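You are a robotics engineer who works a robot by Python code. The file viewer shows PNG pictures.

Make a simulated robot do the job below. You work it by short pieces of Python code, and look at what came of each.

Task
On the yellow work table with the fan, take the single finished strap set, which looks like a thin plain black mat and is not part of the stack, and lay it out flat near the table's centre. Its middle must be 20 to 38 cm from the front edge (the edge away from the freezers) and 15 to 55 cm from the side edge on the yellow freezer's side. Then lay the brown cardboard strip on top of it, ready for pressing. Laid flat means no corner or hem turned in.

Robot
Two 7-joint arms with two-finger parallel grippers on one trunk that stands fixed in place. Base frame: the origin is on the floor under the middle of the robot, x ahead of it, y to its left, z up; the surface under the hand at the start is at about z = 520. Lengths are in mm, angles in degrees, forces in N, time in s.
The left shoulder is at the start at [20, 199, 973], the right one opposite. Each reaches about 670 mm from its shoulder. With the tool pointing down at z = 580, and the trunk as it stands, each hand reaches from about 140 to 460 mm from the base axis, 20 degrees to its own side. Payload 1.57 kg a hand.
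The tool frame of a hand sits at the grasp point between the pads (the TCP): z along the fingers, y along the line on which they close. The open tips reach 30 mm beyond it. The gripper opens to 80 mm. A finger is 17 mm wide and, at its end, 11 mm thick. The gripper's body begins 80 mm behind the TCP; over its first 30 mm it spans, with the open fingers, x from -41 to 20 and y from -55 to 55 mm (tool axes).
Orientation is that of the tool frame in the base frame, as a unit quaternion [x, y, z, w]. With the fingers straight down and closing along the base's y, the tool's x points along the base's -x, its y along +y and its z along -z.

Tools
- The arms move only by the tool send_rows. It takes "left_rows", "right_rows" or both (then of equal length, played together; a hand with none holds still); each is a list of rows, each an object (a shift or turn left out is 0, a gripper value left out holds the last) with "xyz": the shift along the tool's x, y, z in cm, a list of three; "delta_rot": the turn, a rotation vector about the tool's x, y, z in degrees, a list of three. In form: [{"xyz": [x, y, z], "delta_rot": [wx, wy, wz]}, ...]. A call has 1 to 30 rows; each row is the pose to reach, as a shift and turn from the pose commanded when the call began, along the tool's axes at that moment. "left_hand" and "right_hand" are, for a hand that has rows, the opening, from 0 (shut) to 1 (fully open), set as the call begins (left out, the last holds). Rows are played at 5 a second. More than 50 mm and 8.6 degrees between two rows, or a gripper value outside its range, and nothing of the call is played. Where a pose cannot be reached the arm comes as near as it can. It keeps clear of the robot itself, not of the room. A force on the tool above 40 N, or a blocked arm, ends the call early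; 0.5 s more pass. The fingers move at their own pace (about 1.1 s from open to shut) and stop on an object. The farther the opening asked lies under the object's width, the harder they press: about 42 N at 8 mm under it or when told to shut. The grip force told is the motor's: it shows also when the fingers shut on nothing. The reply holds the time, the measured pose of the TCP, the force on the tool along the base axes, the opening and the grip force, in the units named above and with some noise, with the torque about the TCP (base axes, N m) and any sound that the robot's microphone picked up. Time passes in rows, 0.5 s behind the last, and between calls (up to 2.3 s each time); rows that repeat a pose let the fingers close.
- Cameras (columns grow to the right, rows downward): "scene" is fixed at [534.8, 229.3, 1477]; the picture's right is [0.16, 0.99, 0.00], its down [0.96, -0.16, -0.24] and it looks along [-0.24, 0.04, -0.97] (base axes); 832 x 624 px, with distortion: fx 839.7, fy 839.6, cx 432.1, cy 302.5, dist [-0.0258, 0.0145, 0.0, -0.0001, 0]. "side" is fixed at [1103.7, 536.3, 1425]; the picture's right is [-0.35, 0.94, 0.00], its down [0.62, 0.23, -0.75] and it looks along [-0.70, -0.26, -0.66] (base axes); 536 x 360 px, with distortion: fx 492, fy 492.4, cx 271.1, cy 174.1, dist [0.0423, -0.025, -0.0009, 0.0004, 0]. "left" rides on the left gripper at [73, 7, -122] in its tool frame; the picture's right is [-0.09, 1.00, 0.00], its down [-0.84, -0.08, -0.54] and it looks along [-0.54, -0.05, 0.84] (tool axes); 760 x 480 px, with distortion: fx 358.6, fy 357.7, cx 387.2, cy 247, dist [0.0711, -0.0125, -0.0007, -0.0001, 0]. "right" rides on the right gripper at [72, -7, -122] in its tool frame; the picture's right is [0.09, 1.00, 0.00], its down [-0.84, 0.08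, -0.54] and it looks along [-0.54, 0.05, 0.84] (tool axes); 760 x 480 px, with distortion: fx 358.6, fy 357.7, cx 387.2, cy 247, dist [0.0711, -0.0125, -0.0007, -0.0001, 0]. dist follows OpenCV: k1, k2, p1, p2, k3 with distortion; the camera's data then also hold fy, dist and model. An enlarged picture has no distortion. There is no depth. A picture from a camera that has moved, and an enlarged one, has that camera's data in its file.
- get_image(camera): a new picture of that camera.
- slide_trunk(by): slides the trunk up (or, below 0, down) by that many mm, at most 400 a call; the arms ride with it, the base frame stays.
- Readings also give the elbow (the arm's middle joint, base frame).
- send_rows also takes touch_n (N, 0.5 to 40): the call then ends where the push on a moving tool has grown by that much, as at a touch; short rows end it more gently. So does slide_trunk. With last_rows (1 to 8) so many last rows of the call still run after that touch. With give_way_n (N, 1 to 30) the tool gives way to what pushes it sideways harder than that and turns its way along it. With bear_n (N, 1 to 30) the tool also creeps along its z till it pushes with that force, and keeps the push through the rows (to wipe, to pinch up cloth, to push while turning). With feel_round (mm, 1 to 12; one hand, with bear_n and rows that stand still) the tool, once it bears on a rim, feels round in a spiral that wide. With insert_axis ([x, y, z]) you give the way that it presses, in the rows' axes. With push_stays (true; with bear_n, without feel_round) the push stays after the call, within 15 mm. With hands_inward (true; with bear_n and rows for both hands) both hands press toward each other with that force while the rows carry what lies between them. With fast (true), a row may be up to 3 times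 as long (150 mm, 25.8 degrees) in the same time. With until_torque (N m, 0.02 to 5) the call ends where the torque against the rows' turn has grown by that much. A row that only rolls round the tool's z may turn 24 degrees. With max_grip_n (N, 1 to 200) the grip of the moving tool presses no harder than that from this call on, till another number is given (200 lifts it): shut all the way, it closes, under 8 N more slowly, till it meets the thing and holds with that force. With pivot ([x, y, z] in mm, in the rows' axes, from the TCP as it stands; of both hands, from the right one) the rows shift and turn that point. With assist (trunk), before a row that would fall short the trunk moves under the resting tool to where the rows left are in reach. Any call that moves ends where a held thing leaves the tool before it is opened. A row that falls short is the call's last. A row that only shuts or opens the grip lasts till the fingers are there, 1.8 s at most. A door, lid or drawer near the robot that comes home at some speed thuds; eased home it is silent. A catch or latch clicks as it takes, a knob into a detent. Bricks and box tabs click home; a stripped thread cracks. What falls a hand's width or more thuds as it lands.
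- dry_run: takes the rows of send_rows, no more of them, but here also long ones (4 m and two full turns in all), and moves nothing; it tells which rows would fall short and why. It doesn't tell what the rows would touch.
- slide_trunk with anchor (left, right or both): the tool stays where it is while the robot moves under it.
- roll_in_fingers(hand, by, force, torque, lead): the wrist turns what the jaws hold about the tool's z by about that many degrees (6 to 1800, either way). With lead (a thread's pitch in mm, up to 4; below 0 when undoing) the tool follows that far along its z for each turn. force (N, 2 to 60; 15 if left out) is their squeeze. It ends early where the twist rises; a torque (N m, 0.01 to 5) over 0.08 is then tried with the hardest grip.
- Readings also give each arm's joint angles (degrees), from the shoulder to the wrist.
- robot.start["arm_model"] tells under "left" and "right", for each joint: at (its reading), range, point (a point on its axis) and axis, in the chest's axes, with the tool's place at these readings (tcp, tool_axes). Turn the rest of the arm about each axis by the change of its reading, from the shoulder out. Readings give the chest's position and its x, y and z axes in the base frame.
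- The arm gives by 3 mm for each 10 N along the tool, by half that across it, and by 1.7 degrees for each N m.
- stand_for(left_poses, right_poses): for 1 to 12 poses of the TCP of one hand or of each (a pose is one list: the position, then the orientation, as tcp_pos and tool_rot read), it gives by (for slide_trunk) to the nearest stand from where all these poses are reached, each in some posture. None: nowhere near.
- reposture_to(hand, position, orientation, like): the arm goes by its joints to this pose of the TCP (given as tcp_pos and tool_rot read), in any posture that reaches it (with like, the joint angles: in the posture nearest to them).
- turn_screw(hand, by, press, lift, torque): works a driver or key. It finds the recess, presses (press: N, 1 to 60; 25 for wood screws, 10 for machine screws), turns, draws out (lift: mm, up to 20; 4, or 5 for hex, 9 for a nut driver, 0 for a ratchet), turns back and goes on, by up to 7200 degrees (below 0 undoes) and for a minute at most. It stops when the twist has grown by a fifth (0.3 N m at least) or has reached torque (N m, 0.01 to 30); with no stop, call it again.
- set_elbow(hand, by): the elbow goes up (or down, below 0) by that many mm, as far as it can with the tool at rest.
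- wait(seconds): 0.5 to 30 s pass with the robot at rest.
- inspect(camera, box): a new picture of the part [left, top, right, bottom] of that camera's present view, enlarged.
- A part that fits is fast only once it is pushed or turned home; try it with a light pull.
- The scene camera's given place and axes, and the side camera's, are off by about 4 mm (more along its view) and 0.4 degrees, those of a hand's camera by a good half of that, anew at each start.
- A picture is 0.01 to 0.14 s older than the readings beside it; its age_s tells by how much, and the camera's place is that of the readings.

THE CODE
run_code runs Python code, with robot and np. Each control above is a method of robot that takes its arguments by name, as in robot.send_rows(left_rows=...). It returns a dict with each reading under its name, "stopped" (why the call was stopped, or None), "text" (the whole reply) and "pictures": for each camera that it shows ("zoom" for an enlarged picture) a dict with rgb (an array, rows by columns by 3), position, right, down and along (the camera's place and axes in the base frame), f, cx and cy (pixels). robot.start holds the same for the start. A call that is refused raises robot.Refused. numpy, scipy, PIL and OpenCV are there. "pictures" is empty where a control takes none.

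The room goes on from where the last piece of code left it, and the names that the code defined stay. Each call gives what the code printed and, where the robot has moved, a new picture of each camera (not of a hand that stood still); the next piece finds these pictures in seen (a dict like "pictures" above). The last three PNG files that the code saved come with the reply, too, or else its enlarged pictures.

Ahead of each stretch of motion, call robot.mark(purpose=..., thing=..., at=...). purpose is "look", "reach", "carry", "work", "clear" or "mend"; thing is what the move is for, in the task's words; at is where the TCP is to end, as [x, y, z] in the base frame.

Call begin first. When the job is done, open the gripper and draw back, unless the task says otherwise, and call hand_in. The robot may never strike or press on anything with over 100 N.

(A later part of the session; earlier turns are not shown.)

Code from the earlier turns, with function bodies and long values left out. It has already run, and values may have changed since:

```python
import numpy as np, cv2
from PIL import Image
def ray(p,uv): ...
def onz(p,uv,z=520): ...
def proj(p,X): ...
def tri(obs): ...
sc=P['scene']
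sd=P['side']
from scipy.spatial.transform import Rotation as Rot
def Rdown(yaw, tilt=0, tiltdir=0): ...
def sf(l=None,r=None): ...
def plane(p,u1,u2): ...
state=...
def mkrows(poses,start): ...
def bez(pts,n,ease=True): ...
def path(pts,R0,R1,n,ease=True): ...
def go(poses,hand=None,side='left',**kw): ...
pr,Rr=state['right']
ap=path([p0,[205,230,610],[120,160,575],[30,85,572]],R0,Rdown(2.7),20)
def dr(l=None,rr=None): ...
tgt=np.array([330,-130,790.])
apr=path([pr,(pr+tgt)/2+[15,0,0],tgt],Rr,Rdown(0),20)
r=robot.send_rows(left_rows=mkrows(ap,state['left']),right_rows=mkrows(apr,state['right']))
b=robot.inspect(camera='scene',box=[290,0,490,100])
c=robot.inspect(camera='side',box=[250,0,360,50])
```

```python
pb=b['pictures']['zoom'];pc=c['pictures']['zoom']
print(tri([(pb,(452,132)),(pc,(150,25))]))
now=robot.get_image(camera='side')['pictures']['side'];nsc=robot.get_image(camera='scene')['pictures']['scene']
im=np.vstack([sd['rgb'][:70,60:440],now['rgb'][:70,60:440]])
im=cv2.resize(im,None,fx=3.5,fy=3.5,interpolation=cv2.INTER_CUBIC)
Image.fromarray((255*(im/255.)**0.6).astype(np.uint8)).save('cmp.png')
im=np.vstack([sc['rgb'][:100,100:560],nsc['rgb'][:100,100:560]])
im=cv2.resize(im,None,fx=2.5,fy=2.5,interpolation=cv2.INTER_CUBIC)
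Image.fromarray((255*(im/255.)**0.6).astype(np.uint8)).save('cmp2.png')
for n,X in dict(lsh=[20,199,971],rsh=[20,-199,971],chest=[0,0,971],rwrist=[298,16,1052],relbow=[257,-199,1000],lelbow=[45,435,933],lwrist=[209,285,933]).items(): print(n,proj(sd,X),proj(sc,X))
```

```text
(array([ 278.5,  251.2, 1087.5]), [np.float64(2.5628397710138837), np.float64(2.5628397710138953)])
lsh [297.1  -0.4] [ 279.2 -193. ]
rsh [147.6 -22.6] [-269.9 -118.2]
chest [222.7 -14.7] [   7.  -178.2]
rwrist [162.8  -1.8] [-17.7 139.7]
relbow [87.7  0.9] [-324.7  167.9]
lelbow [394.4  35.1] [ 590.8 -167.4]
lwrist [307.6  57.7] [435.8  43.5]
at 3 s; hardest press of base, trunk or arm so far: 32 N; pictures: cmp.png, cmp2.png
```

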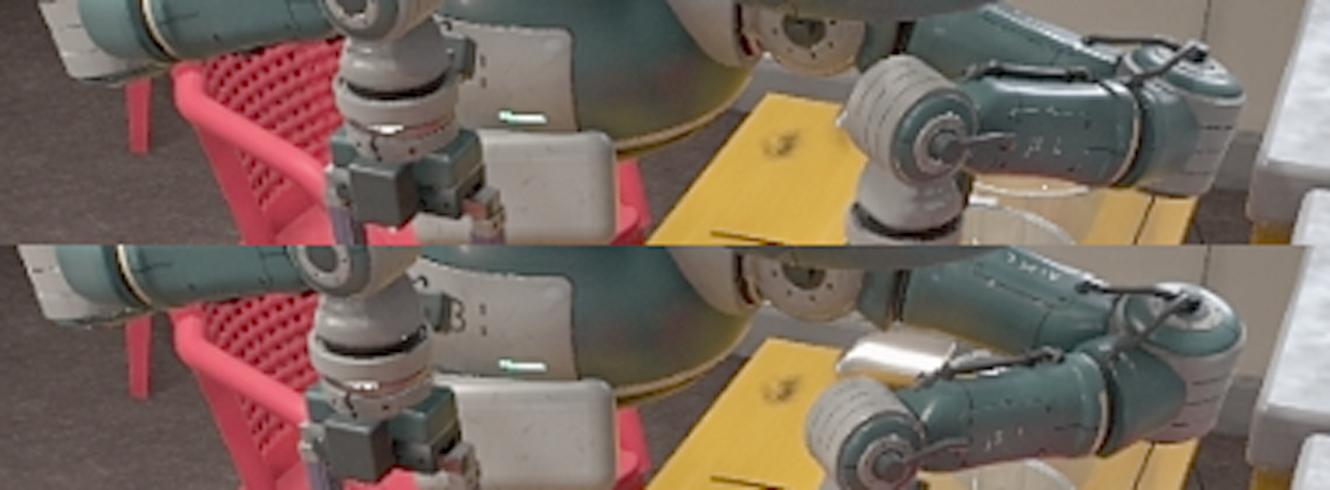

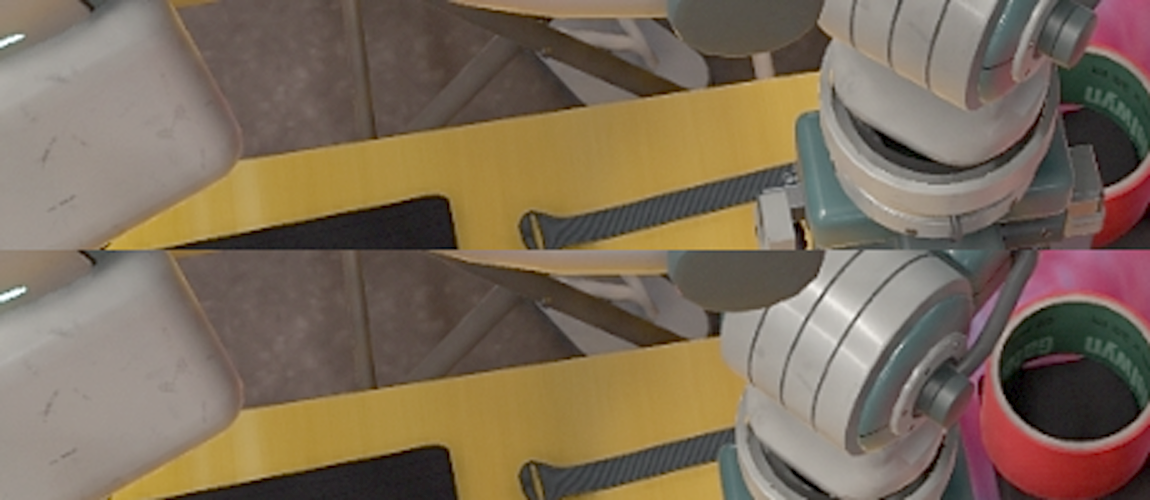

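```python
robot.mark(purpose='mend',thing='right elbow, away from the robot body',at=[298,16,842])
r=robot.set_elbow(hand='right',by=-35)
print(r['text'])
for s_ in ('left','right'): state[s_]=(np.array(r[s_+'_tcp_pos']),Rot.from_quat(r[s_+'_tool_rot']))
```

```text
clock: 3.7
left_tcp_pos: [208.9, 284.7, 723.1]
left_tool_rot: [-0.001, 1.0, 0.001, -0.001]
left_wrist_force: [-0.1, -0.5, 0.9]
left_ft_torque: [0.03, -0.03, 0.01]
left_width: 49.8
left_grip_force: 0.1
left_joint angles: [-2.4, 80.6, -4.7, 138.8, 78.6, -92.5, 48.7]
left_elbow: [44.5, 435.2, 929.3]
right_tcp_pos: [297.9, 16.6, 842.4]
right_tool_rot: [-0.001, 1.0, 0.0, -0.001]
right_wrist_force: [-0.1, 0.8, 0.9]
right_ft_torque: [-0.01, -0.03, -0.02]
right_width: 80.1
right_grip_force: 0.0
right_joint angles: [85.8, 2.3, -66.1, 90.6, -94.3, 113.7, -93.5]
right_elbow: [257.7, -187.8, 965.2]
the right forearm leant on something, up to 10 N
trunk travel left (down, up): [-346.0, 894.0]
chest position: [-0.1, -0.4, 972.0]
chest axes: [[1.0, 0.0, 0.0], [0.0, 1.0, 0.0], [0.0, 0.0, 1.0]]
hardest press of base, trunk or arm so far: 32 N
stops so far: 2
at 4 s; hardest press of base, trunk or arm so far: 32 N; pictures: scene, side
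```

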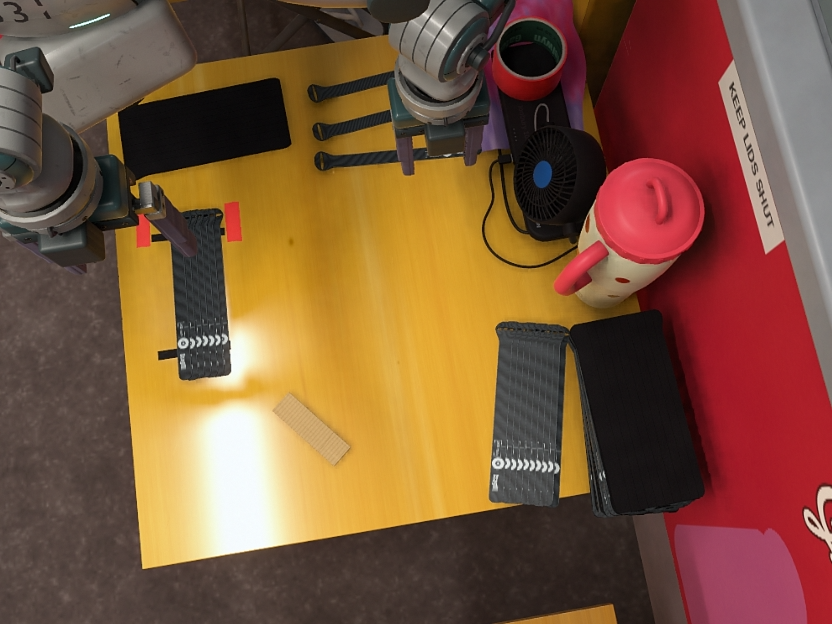

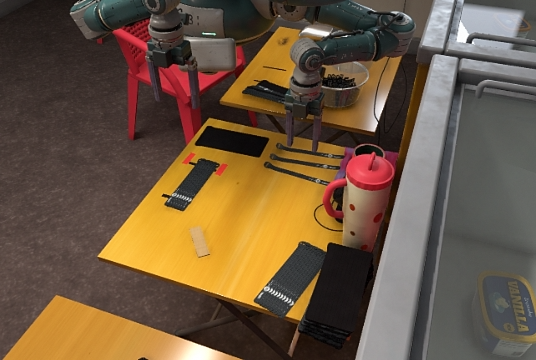

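```python
pr,Rr=state['right'];p0,R0=state['left']
ap=path([p0,[200,230,605],[120,160,575],[30,85,572]],R0,Rdown(2.7),18)
apr=path([pr,[300,14,750],[305,-30,725],[300,-130,725]],Rr,Rdown(0),18)
t=dr(ap,apr);print(t)
if 'every row' in t:
    robot.mark(purpose='reach',thing='finished strap set (black mat)',at=[30,85,553])
    r=robot.send_rows(left_rows=mkrows(ap,state['left']),right_rows=mkrows(apr,state['right']))
    print(r['text'])
    for s_,pp in (('left',ap),('right',apr)):
        state[s_]=(np.array(r[s_+'_tcp_pos']),Rot.from_quat(r[s_+'_tool_rot'])) if r['stopped'] else (np.array(pp[-1][0]),pp[-1][1])
```

```text
every row is in reach
clock: 7.7
left_tcp_pos: [30.0, 85.2, 575.0]
left_tool_rot: [-0.023, 1.0, -0.002, 0.0]
left_wrist_force: [0.9, -0.2, -0.1]
left_ft_torque: [0.01, 0.01, 0.03]
left_width: 49.8
left_grip_force: 0.0
left_joint angles: [-18.4, 29.7, -69.6, 136.9, -7.7, -102.9, 73.1]
left_elbow: [-41.1, 295.3, 759.3]
right_tcp_pos: [299.6, -129.3, 725.6]
right_tool_rot: [-0.001, 1.0, 0.0, 0.0]
right_wrist_force: [0.5, -0.3, -0.1]
right_ft_torque: [-0.01, -0.03, 0.03]
right_width: 80.1
right_grip_force: 0.0
right_joint angles: [81.1, 40.9, -88.0, 115.5, -97.7, 89.4, -105.5]
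right_elbow: [214.0, -335.3, 940.3]
left joints allow a turn about the tool's z of: [330.0, -150.0]
right joints allow a turn about the tool's z of: [280.0, -60.0]
trunk travel left (down, up): [-346.0, 894.0]
chest position: [0.1, -0.8, 971.0]
chest axes: [[1.0, 0.0, 0.0], [0.0, 1.0, 0.0], [0.0, 0.0, 1.0]]
hardest press of base, trunk or arm so far: 32 N
stops so far: 2
at 8 s; hardest press of base, trunk or arm so far: 32 N; pictures: scene, right, left, side
```

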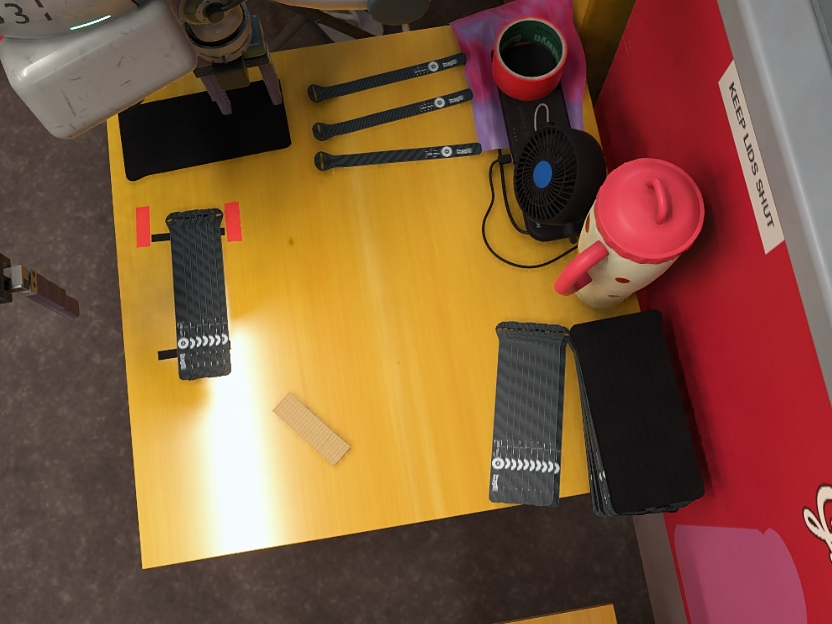

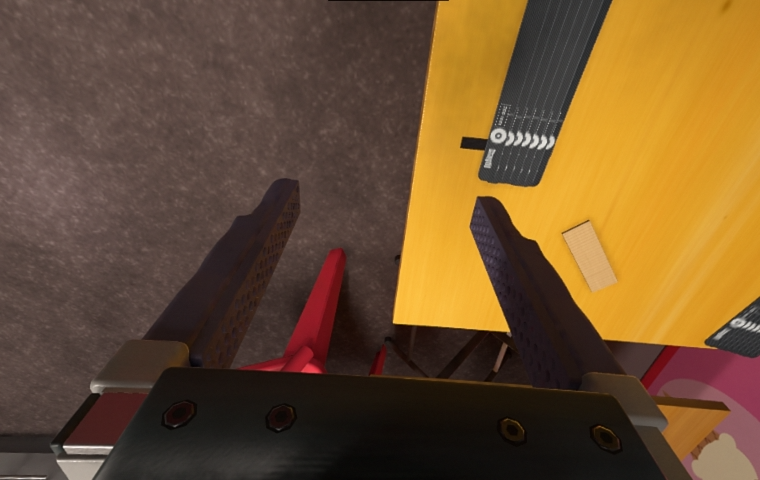

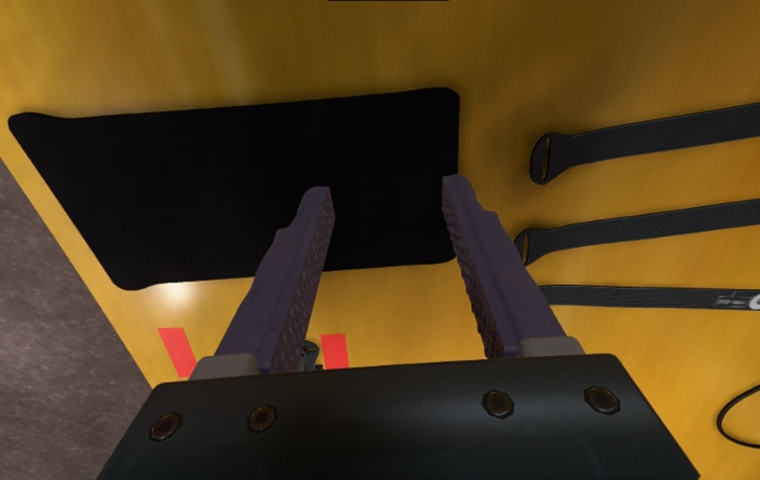

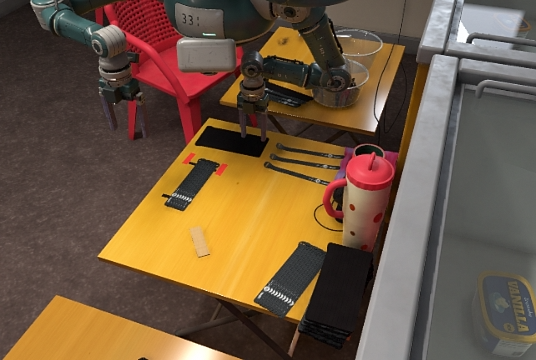

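```python
L=seen['left']
for uv in [(460,100),(458,170),(440,88),(250,105),(70,118),(8,122),(112,281),(160,283),(340,270),(440,263)]: print(uv,onz(L,uv,523))
print('strap',onz(L,(530,165),521))
for d in ([0,25,30],[0,-25,30],[8.5,25,30],[8.5,-25,30]):
    X=np.array(r['left_tcp_pos'])+Rot.from_quat(r['left_tool_rot']).apply(d);print(X,proj(L,X),proj(sc,X),proj(sd,X))
a=robot.inspect(camera='scene',box=[170,50,330,170])
b=robot.inspect(camera='side',box=[205,100,295,160])
```

```text
(460, 100) [ -9.  119.6 523. ]
(458, 170) [ 23.4 120.9 523. ]
(440, 88) [-14.4 110.6 523. ]
(250, 105) [-10.9  25.8 523. ]
(70, 118) [ -7.2 -54.5 523. ]
(8, 122) [ -6.  -81.7 523. ]
(112, 281) [ 84.4 -79.2 523. ]
(160, 283) [ 87.2 -52.9 523. ]
(340, 270) [ 82.6  54.8 523. ]
(440, 263) [ 80.1 113.9 523. ]
strap [ 23.5 156.4 521. ]
[ 28.9 110.1 544.9] [440.8 200. ] [268.9 106.6] [262.3 140. ]
[ 31.2  60.1 545.1] [332.7 209. ] [228.3 114.3] [246.3 136.9]
[ 20.4 109.7 544.9] [440.6 182.6] [267.8 100.4] [263.2 138.4]
[ 22.7  59.7 545.1] [329.4 192.2] [227.3 108.1] [247.3 135.2]
at 8 s; hardest press of base, trunk or arm so far: 32 N; pictures: 058_zoom.png, 059_zoom.png
```

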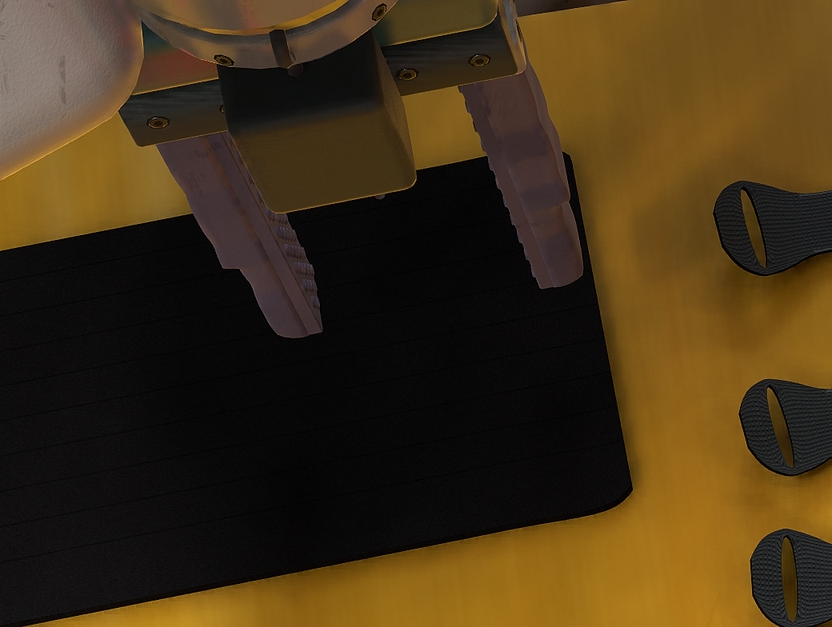

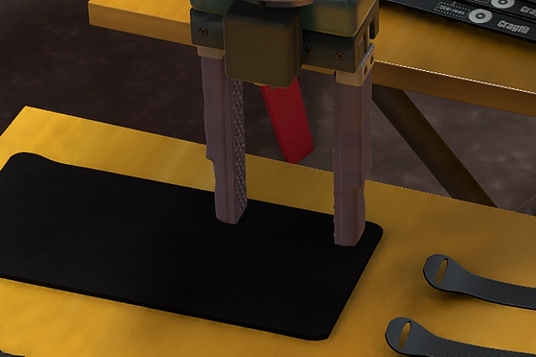

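```python
p0,R0=state['left']
robot.mark(purpose='reach',thing='finished strap set (black mat)',at=[35,82,552])
r=go(path([p0,[35,82,566],[35,82,560],[35,82,545]],R0,R0,8,ease=False),touch_n=6)
```

```text
clock: 9.9
left_tcp_pos: [35.9, 83.2, 552.7]
left_tool_rot: [-0.024, 1.0, -0.001, -0.001]
left_wrist_force: [-0.1, -0.9, 0.4]
left_ft_torque: [0.05, 0.02, 0.0]
left_width: 49.8
left_grip_force: 0.2
left_joint angles: [-17.6, 29.1, -68.3, 131.3, -6.3, -98.0, 72.8]
left_elbow: [-35.1, 292.9, 754.6]
left joints allow a turn about the tool's z of: [330.0, -150.0]
trunk travel left (down, up): [-346.0, 894.0]
chest position: [0.1, -0.8, 971.0]
hardest press of base, trunk or arm so far: 32 N
stops so far: 2
stopped in row 8 (left hand): the force on the tool changed by as much as was asked; the commanded pose now lies on the row's line, as far along as the tool got
at 10 s; hardest press of base, trunk or arm so far: 32 N; pictures: scene, left, side
```

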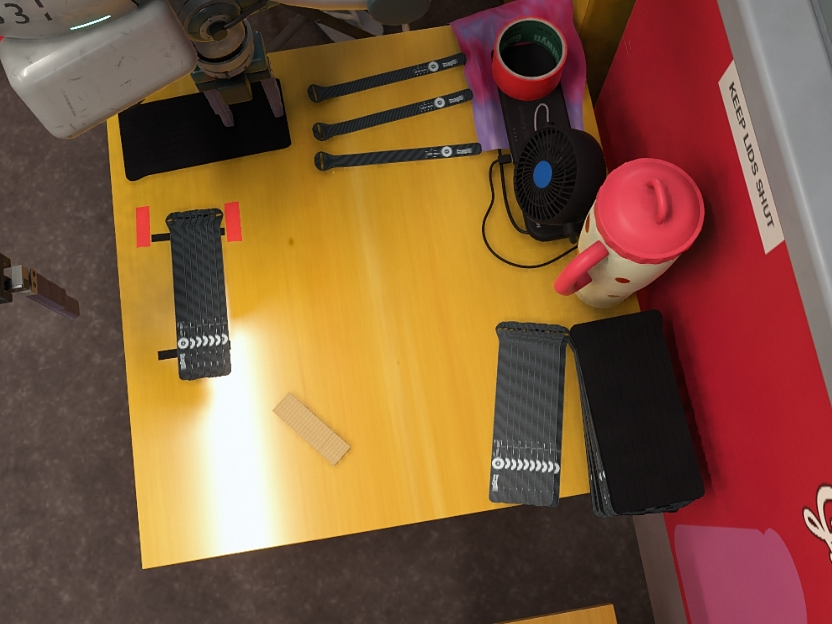

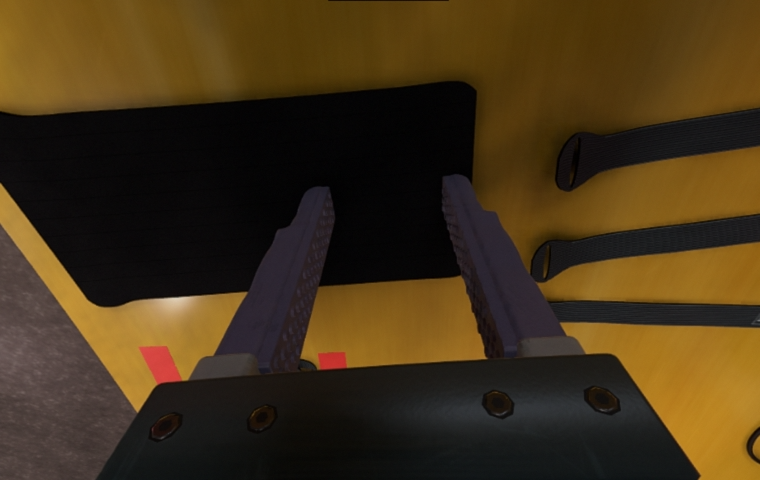

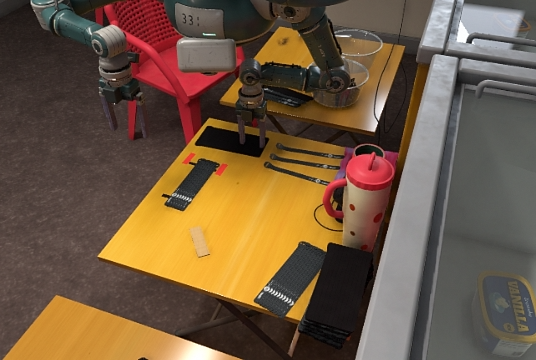

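```python
p0,R0=state['left']
robot.mark(purpose='reach',thing='finished strap set (black mat)',at=[36,83,551])
r=go([(p0+[0,0,-2.5],R0)]*8,hand=0.0,bear_n=8)
a=robot.inspect(camera='side',box=[190,105,290,170])
```

```text
clock: 11.8
left_tcp_pos: [35.5, 83.0, 554.4]
left_tool_rot: [-0.025, 1.0, -0.001, 0.003]
left_wrist_force: [-0.1, -0.4, 6.7]
left_mean force: [-0.06, -0.59, 9.82]
left_ft_torque: [-0.01, -0.04, 0.03]
left_width: 4.4
left_grip_force: 41.4
left_joint angles: [-17.8, 28.9, -68.4, 131.6, -7.0, -98.3, 72.9]
left_elbow: [-37.0, 292.1, 760.0]
left joints allow a turn about the tool's z of: [330.0, -150.0]
trunk travel left (down, up): [-346.0, 894.0]
chest position: [0.2, -0.8, 971.0]
hardest press of base, trunk or arm so far: 32 N
stops so far: 2
at 12 s; hardest press of base, trunk or arm so far: 32 N; pictures: scene, left, side, 063_zoom.png
```

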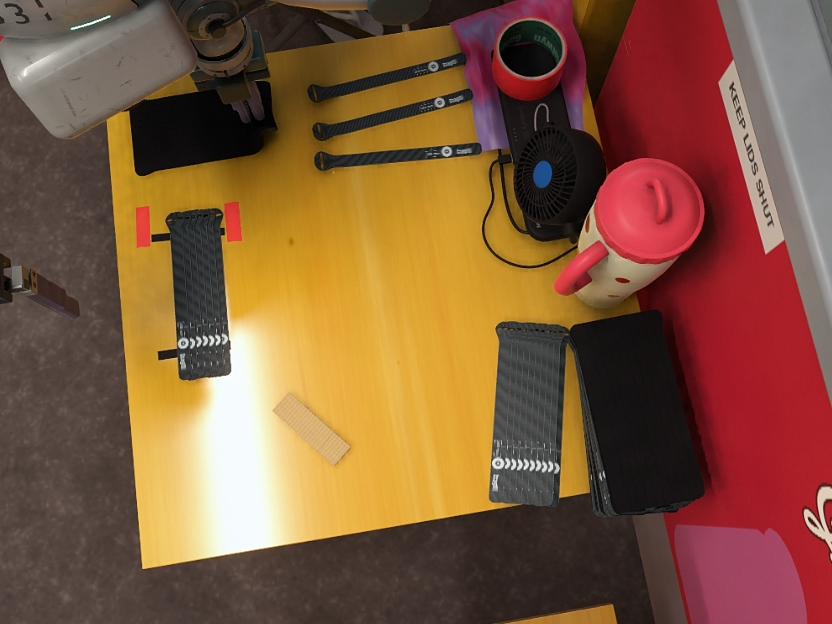

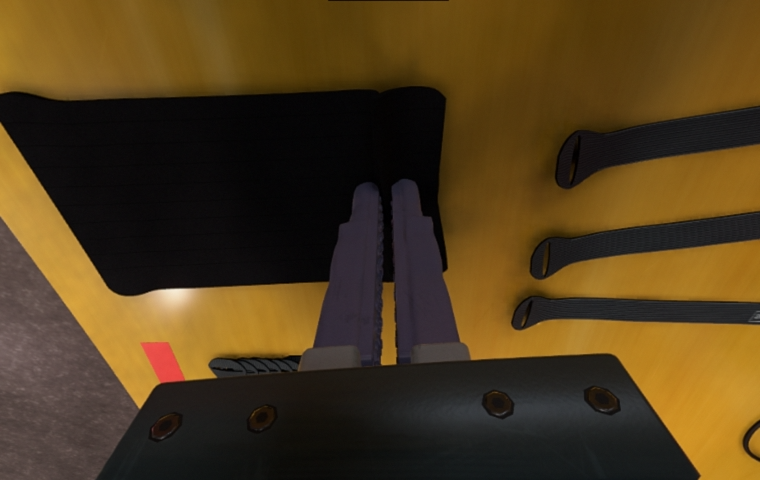

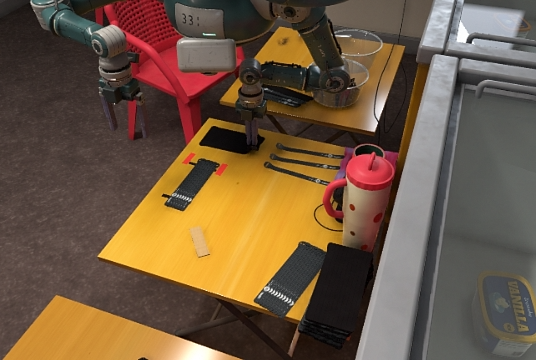

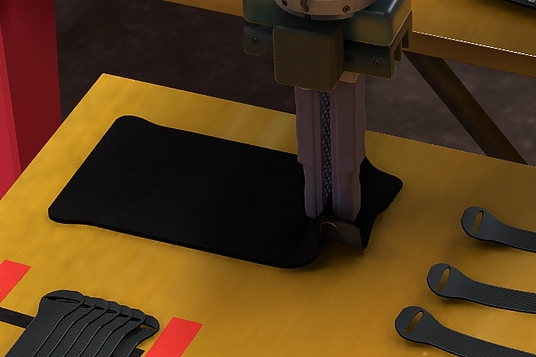

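```python
robot.mark(purpose='carry',thing='finished strap set (black mat)',at=[245,260,555])
r=robot.slide_trunk(by=155)
print(r['text'])
for s_ in ('left','right'): state[s_]=(np.array(r[s_+'_tcp_pos']),Rot.from_quat(r[s_+'_tool_rot']))
a=robot.inspect(camera='side',box=[180,55,330,165])
```

```text
clock: 14.3
left_tcp_pos: [34.2, 82.9, 706.0]
left_tool_rot: [-0.025, 1.0, -0.001, 0.003]
left_wrist_force: [-0.1, -0.2, -0.1]
left_ft_torque: [-0.03, 0.0, 0.02]
left_width: 4.2
left_grip_force: 42.3
left_joint angles: [-17.7, 29.0, -68.3, 130.8, -6.8, -97.6, 72.9]
left_elbow: [-36.9, 294.8, 913.2]
right_tcp_pos: [298.0, -130.1, 880.6]
right_tool_rot: [-0.001, 1.0, 0.0, 0.0]
right_wrist_force: [0.3, 0.7, -0.8]
right_ft_torque: [0.0, 0.02, -0.03]
right_width: 80.1
right_grip_force: 0.2
right_joint angles: [81.1, 41.0, -88.0, 115.5, -97.7, 89.4, -105.6]
right_elbow: [217.5, -335.9, 1095.8]
trunk travel left (down, up): [-501.0, 739.0]
chest position: [0.3, -0.6, 1127.1]
chest axes: [[1.0, 0.0, 0.0], [0.0, 1.0, 0.0], [0.0, 0.0, 1.0]]
hardest press of base, trunk or arm so far: 32 N
stops so far: 2
at 14 s; hardest press of base, trunk or arm so far: 32 N; pictures: scene, right, left, side, 066_zoom.png
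```

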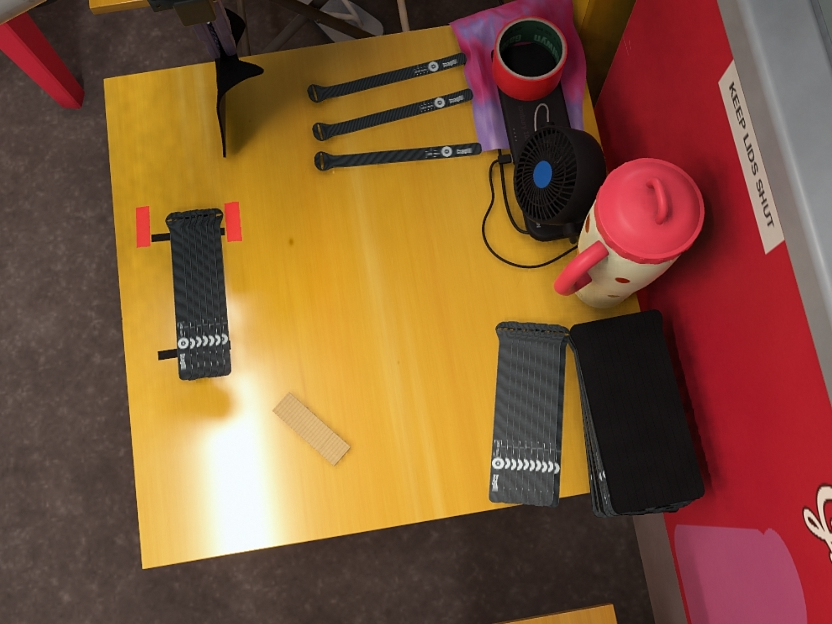

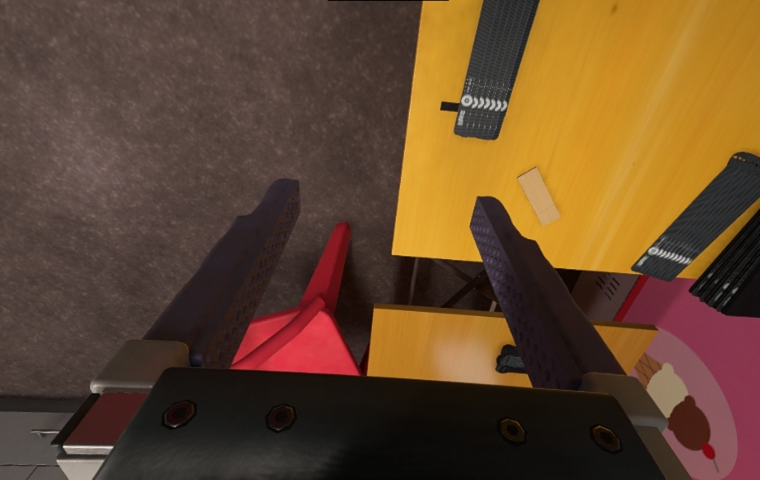

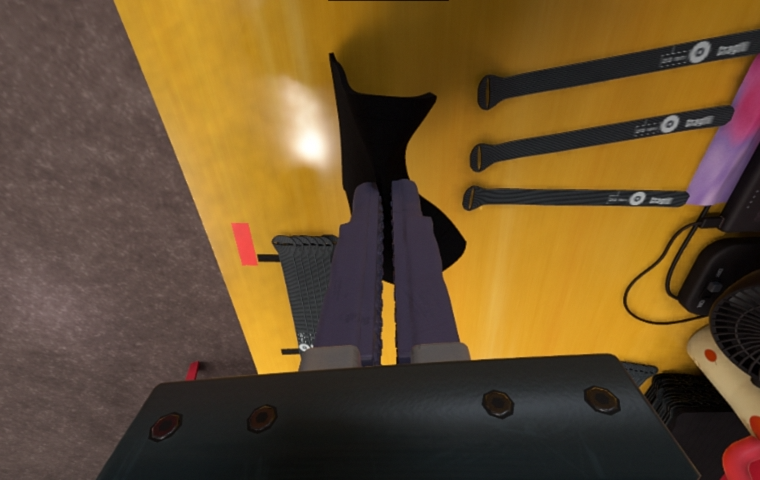

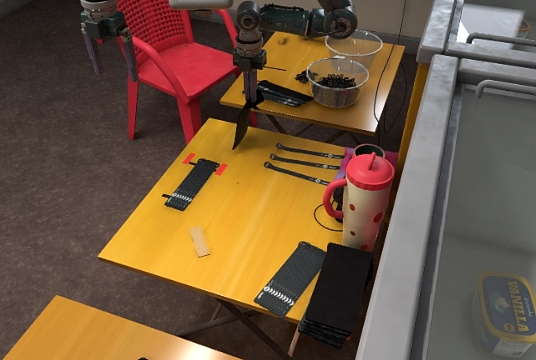

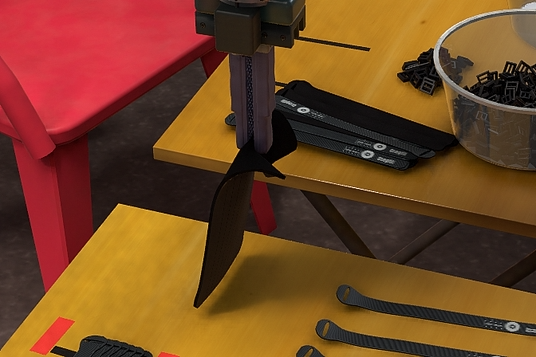

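```python
za=a['pictures']['zoom'];SC=seen['scene'];L=seen['left']
print('tail near',tri([(SC,(225,157)),(za,(196,307))]))
print('tail far',tri([(L,(332,53)),(za,(241,250))]))
print('flap near',tri([(SC,(264,71)),(za,(285,177)),(L,(466,243))]))
print('flap far',tri([(za,(297,146)),(L,(436,96))]))
p0,R0=state['left']
carry=path([p0,[120,95,735],[235,105,735],[245,122,708]],R0,Rdown(0),12)
lay=path([[245,122,708],[245,150,660],[245,200,590],[245,262,560]],Rdown(0),Rdown(0),14)
print(dr(carry+lay))
```

```text
tail near (array([ 82.2,  43.9, 531.2]), [np.float64(4.786572704565041), np.float64(4.786572704564973)])
tail far (array([-12.4,  44.1, 528.2]), [np.float64(0.9466440786851997), np.float64(0.9466440786852157)])
flap near (array([ 59.9, 122. , 674.8]), [np.float64(4.845615762072937), np.float64(3.9590921191637904), np.float64(0.9108372847029734)])
flap far (array([ -5.8, 104.6, 660.7]), [np.float64(1.167337536964231), np.float64(1.1673375369642542)])
every row is in reach
at 14 s; hardest press of base, trunk or arm so far: 32 N; pictures: scene, side
```

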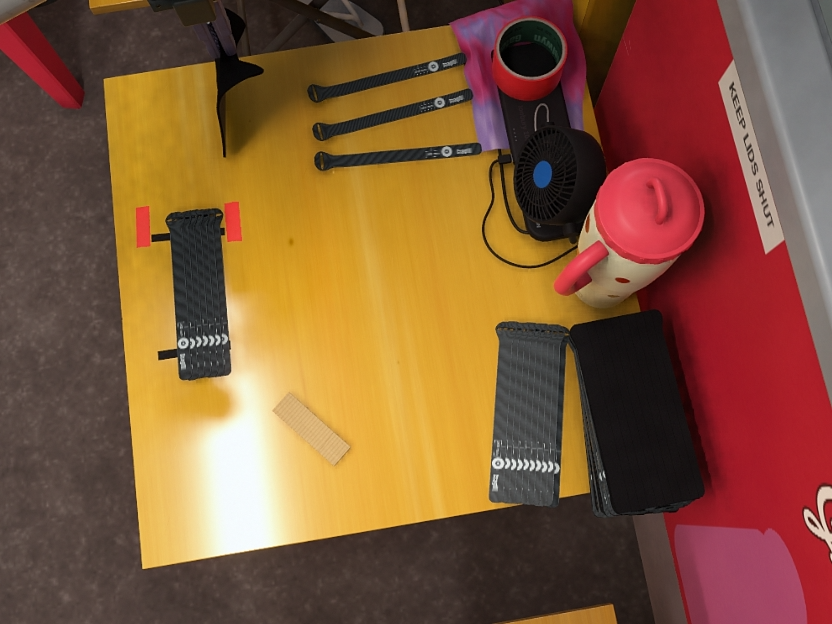

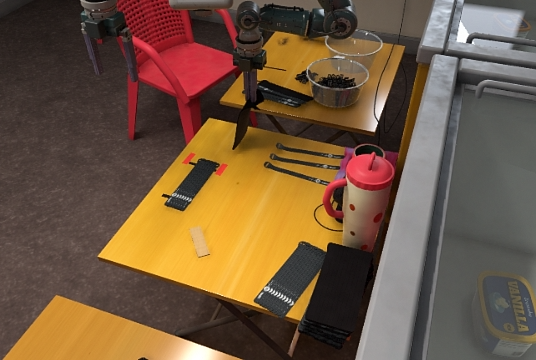

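```python
from scipy.interpolate import CubicSpline
def spl(pts,R0,R1,n,rot_end=1.0):
    pts=np.array(pts,float);d=np.r_[0,np.cumsum(np.linalg.norm(np.diff(pts,axis=0),axis=1))]
    cs=CubicSpline(d,pts,bc_type='natural')
    t=np.arange(1,n+1)/n;s=0.5-0.5*np.cos(np.pi*t);s=0.75*s+0.25*t
    rv=(R1*R0.inv()).as_rotvec()
    return [(cs(si*d[-1]),Rot.from_rotvec(rv*min(1,si/rot_end))*R0) for si in s]
pp=spl([p0,[120,110,718],[210,134,713],[242,162,692],[246,200,660],[245,235,620],[245,254,585],[245,263,557]],R0,Rdown(0),26,0.5)
t=dr(pp);print(t)
if 'every row' in t:
    robot.mark(purpose='carry',thing='finished strap set (black mat)',at=[245,263,557])
    r=go(pp)
    a=robot.inspect(camera='side',box=[220,150,340,230])
```

```text
every row is in reach
clock: 19.9
left_tcp_pos: [248.3, 263.6, 561.3]
left_tool_rot: [-0.001, 1.0, 0.001, 0.002]
left_wrist_force: [-2.3, -0.3, 15.3]
left_ft_torque: [0.07, -0.07, 0.09]
left_width: 4.2
left_grip_force: 41.6
left_joint angles: [11.1, 28.4, -40.3, 59.1, 35.7, -54.5, 17.5]
left_elbow: [80.0, 298.8, 918.0]
left joints allow a turn about the tool's z of: [210.0, -210.0]
trunk travel left (down, up): [-501.0, 739.0]
chest position: [0.4, -0.2, 1127.3]
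hardest press of base, trunk or arm so far: 32 N
stops so far: 2
at 20 s; hardest press of base, trunk or arm so far: 32 N; pictures: scene, left, side, 072_zoom.png
```

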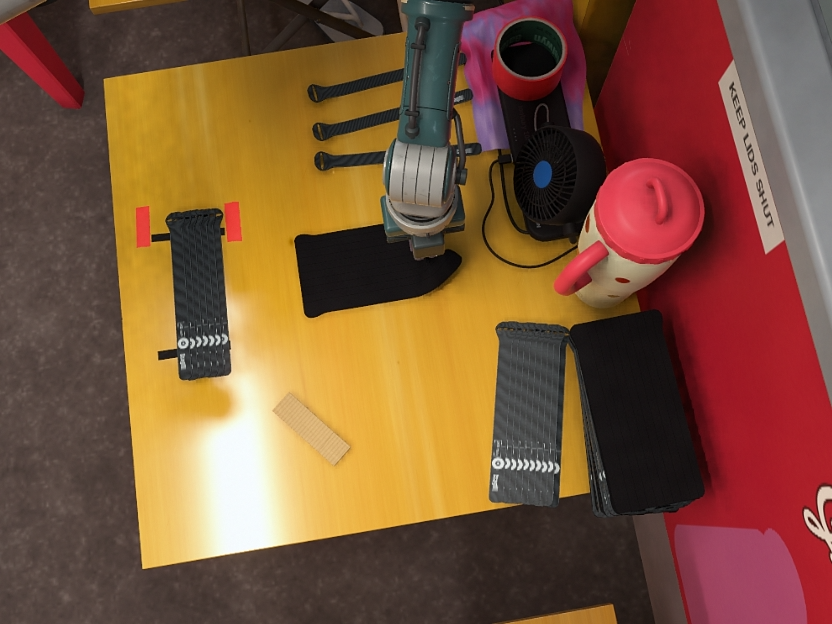

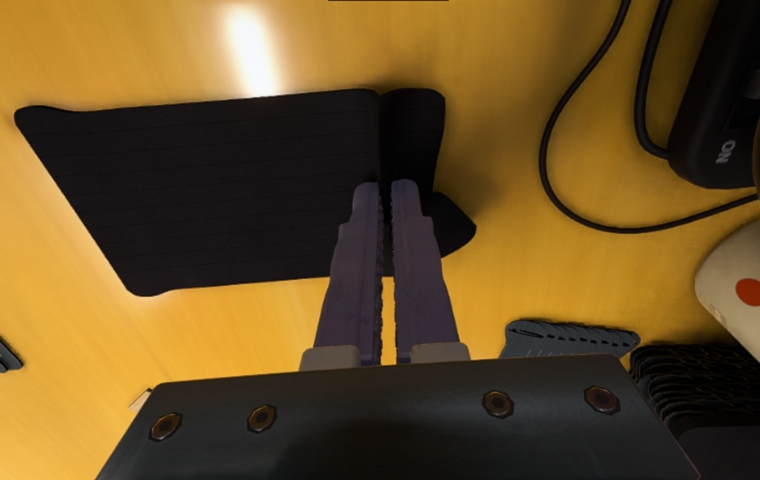

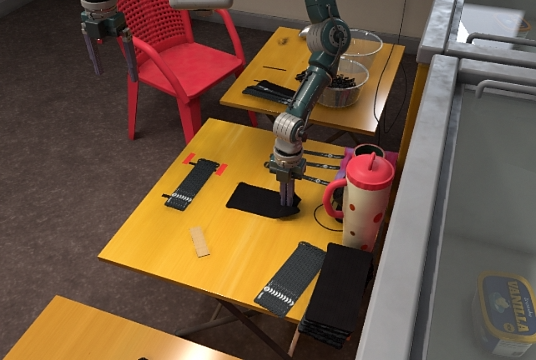

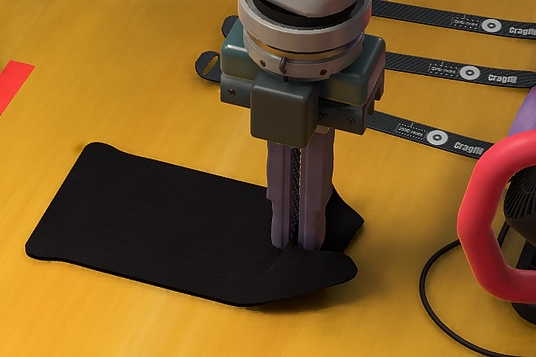

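```python
p0,R0=state['left']
robot.mark(purpose='clear',thing='finished strap set (black mat)',at=[247,263,625])
r=go([(np.array([247,263,zz]),R0) for zz in [560,562,563,565,569,578,594,613,625]],hand=0.6)
a=robot.inspect(camera='side',box=[215,150,335,230])
```

```text
clock: 22.2
left_tcp_pos: [248.1, 262.5, 625.3]
left_tool_rot: [0.002, 1.0, 0.001, -0.004]
left_wrist_force: [-0.2, -0.3, -0.4]
left_ft_torque: [0.0, 0.03, 0.0]
left_width: 48.1
left_grip_force: 0.1
left_joint angles: [7.8, 39.3, -39.1, 84.3, 38.1, -69.0, 26.8]
left_elbow: [67.3, 339.0, 935.0]
left joints allow a turn about the tool's z of: [220.0, -200.0]
trunk travel left (down, up): [-501.0, 739.0]
chest position: [0.2, -0.6, 1127.1]
hardest press of base, trunk or arm so far: 32 N
stops so far: 2
at 22 s; hardest press of base, trunk or arm so far: 32 N; pictures: scene, left, side, 075_zoom.png
```

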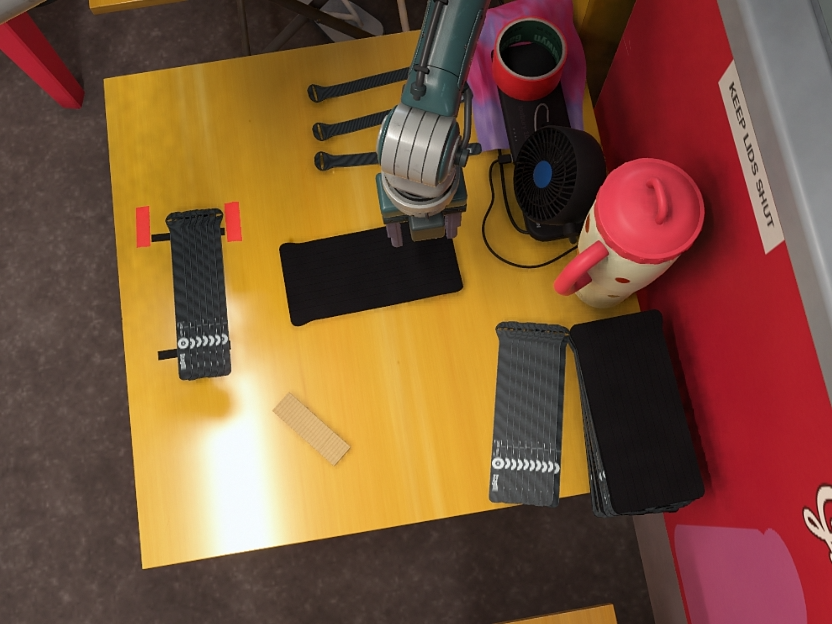

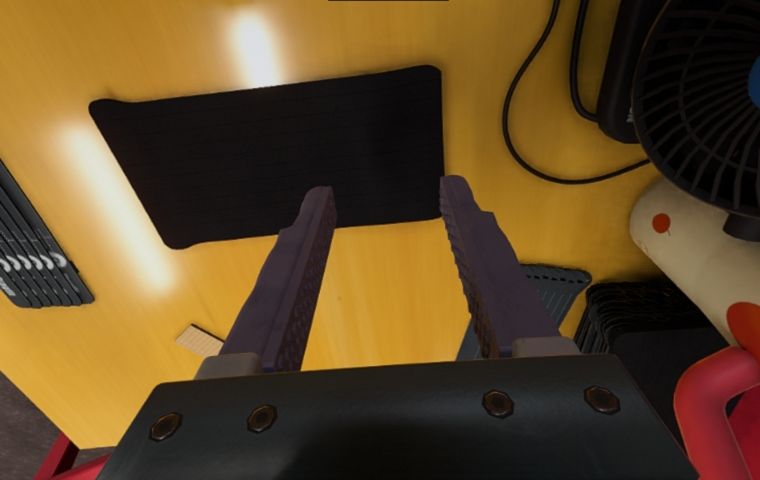

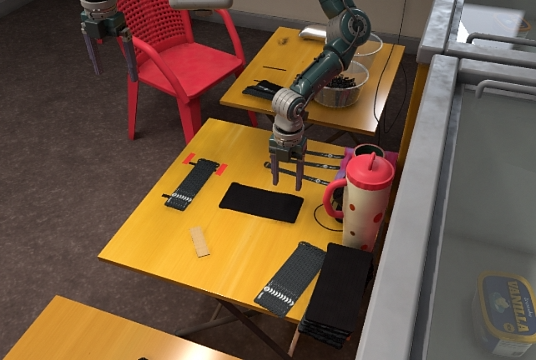

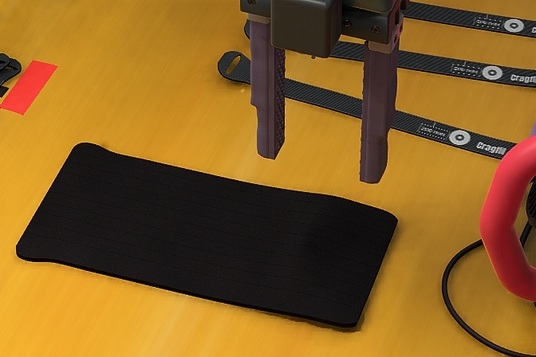

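```python
robot.mark(purpose='reach',thing='brown cardboard strip',at=[426,103,551])
r=robot.slide_trunk(by=-215,anchor='left')
print(r['text'])
for s_ in ('left','right'): state[s_]=(np.array(r[s_+'_tcp_pos']),Rot.from_quat(r[s_+'_tool_rot']))
if not r['stopped']:
    p0,R0=state['left']
    pp=path([p0,[340,180,628],[415,112,615],[426,103,578]],R0,Rdown(40),13)
    t=dr(pp);print(t)
    if 'every row' in t:
        r=go(pp)
        a=robot.inspect(camera='left',box=[270,110,510,300])
        b=robot.inspect(camera='side',box=[215,170,315,236])
```

```text
clock: 25.8
left_tcp_pos: [248.8, 262.4, 626.1]
left_tool_rot: [0.002, 1.0, 0.0, -0.004]
left_wrist_force: [1.1, -0.2, -0.3]
left_ft_torque: [0.01, 0.0, 0.02]
left_width: 48.1
left_grip_force: 0.0
left_joint angles: [16.4, 58.8, -22.9, 127.6, 63.9, -105.2, 44.7]
left_elbow: [84.4, 398.1, 790.5]
right_tcp_pos: [300.1, -130.1, 667.6]
right_tool_rot: [-0.001, 1.0, 0.0, 0.0]
right_wrist_force: [0.3, -0.7, -0.2]
right_ft_torque: [0.0, -0.01, -0.02]
right_width: 80.1
right_grip_force: 0.1
right_joint angles: [81.0, 41.0, -87.6, 115.6, -97.7, 89.7, -105.5]
right_elbow: [215.7, -336.5, 880.2]
trunk travel left (down, up): [-286.0, 954.0]
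chest position: [-0.4, 0.6, 910.7]
chest axes: [[1.0, 0.0, 0.0], [0.0, 1.0, 0.0], [0.0, 0.0, 1.0]]
hardest press of base, trunk or arm so far: 32 N
stops so far: 2
every row is in reach
clock: 28.8
left_tcp_pos: [426.9, 103.6, 577.0]
left_tool_rot: [-0.341, 0.94, 0.001, 0.002]
left_wrist_force: [-0.2, 0.0, 0.1]
left_ft_torque: [-0.01, 0.0, -0.02]
left_width: 48.1
left_grip_force: 0.1
left_joint angles: [59.3, 9.1, -57.8, 53.8, 50.1, -90.8, 75.4]
left_elbow: [233.7, 217.8, 798.6]
left joints allow a turn about the tool's z of: [250.0, -120.0]
trunk travel left (down, up): [-286.0, 954.0]
chest position: [-0.4, 0.6, 911.0]
hardest press of base, trunk or arm so far: 32 N
stops so far: 2
at 29 s; hardest press of base, trunk or arm so far: 32 N; pictures: scene, right, left, side, 080_zoom.png, 081_zoom.png
```

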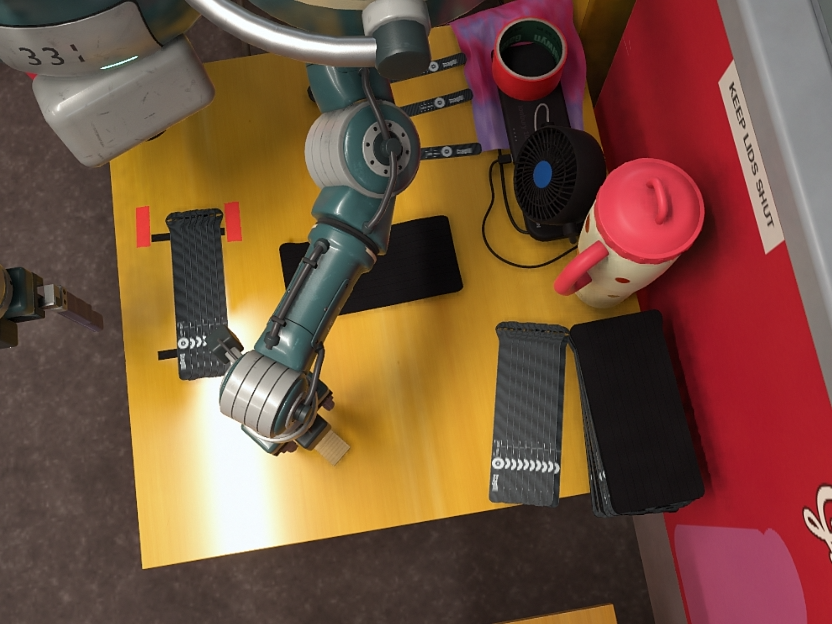

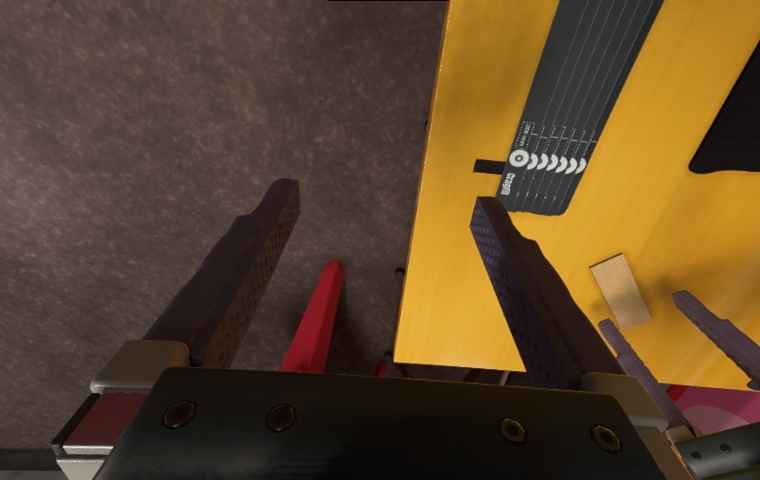

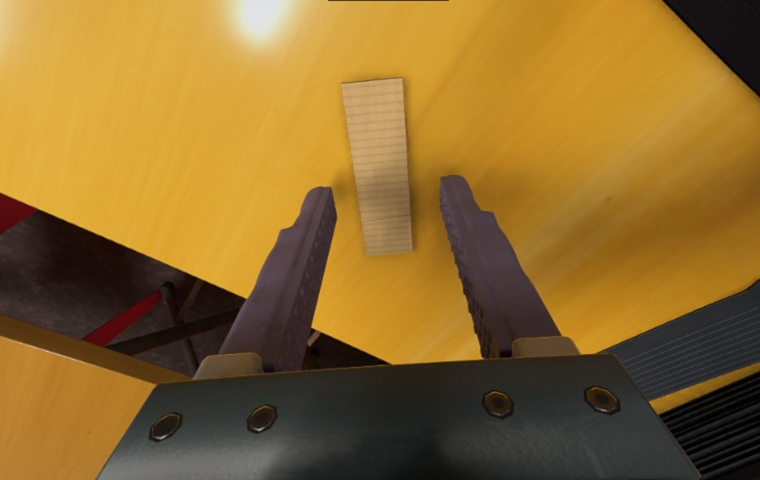

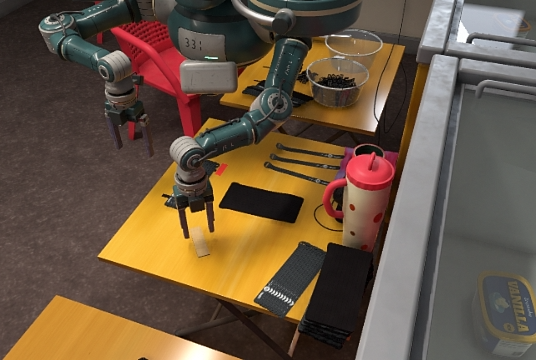

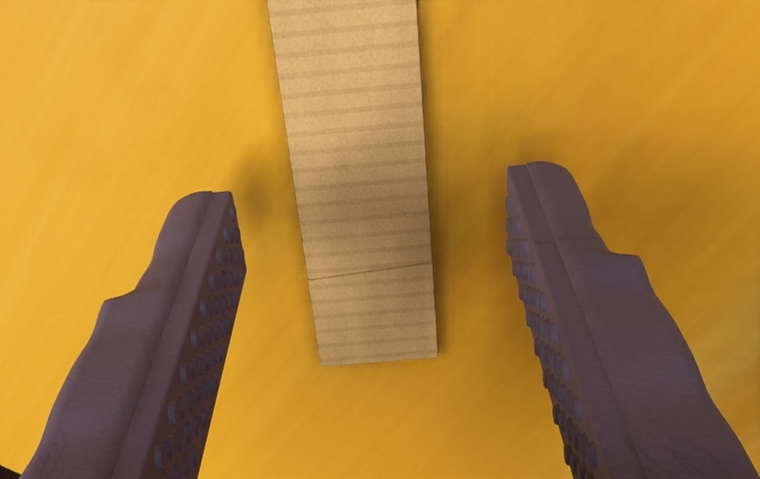

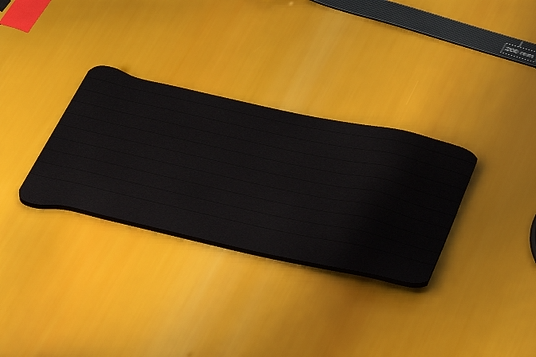

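```python
L=seen['left']
C=np.array([onz(L,uv,523.5) for uv in [(341.5,83.5),(402,78.5),(413,251),(366,255)]]);print(C,C.mean(0))
d=(C[2]+C[3]-C[0]-C[1])/2;print(np.degrees(np.arctan2(d[1],d[0])),np.linalg.norm(d),np.linalg.norm(C[0]-C[1]))
e=robot.inspect(camera='scene',box=[350,195,490,300])['pictures']['zoom']
f=robot.inspect(camera='side',box=[235,175,325,235])['pictures']['zoom']
for n,p in (('e',e),('f',f)):
    im=p['rgb'];im=cv2.resize(im,None,fx=1 if n=='e' else 2,fy=1 if n=='e' else 2,interpolation=cv2.INTER_CUBIC)
    Image.fromarray((255*(im/255.)**0.5).astype(np.uint8)).save(n+'.png')
```

```text
[[400.3  62.7 523.5]
 [383.5  83.6 523.5]
 [453.8 142.7 523.5]
 [471.9 121.6 523.5]] [427.4 102.6 523.5]
39.74610825412355 92.24334313408134 26.811208958905468
at 29 s; hardest press of base, trunk or arm so far: 32 N; pictures: e.png, f.png
```

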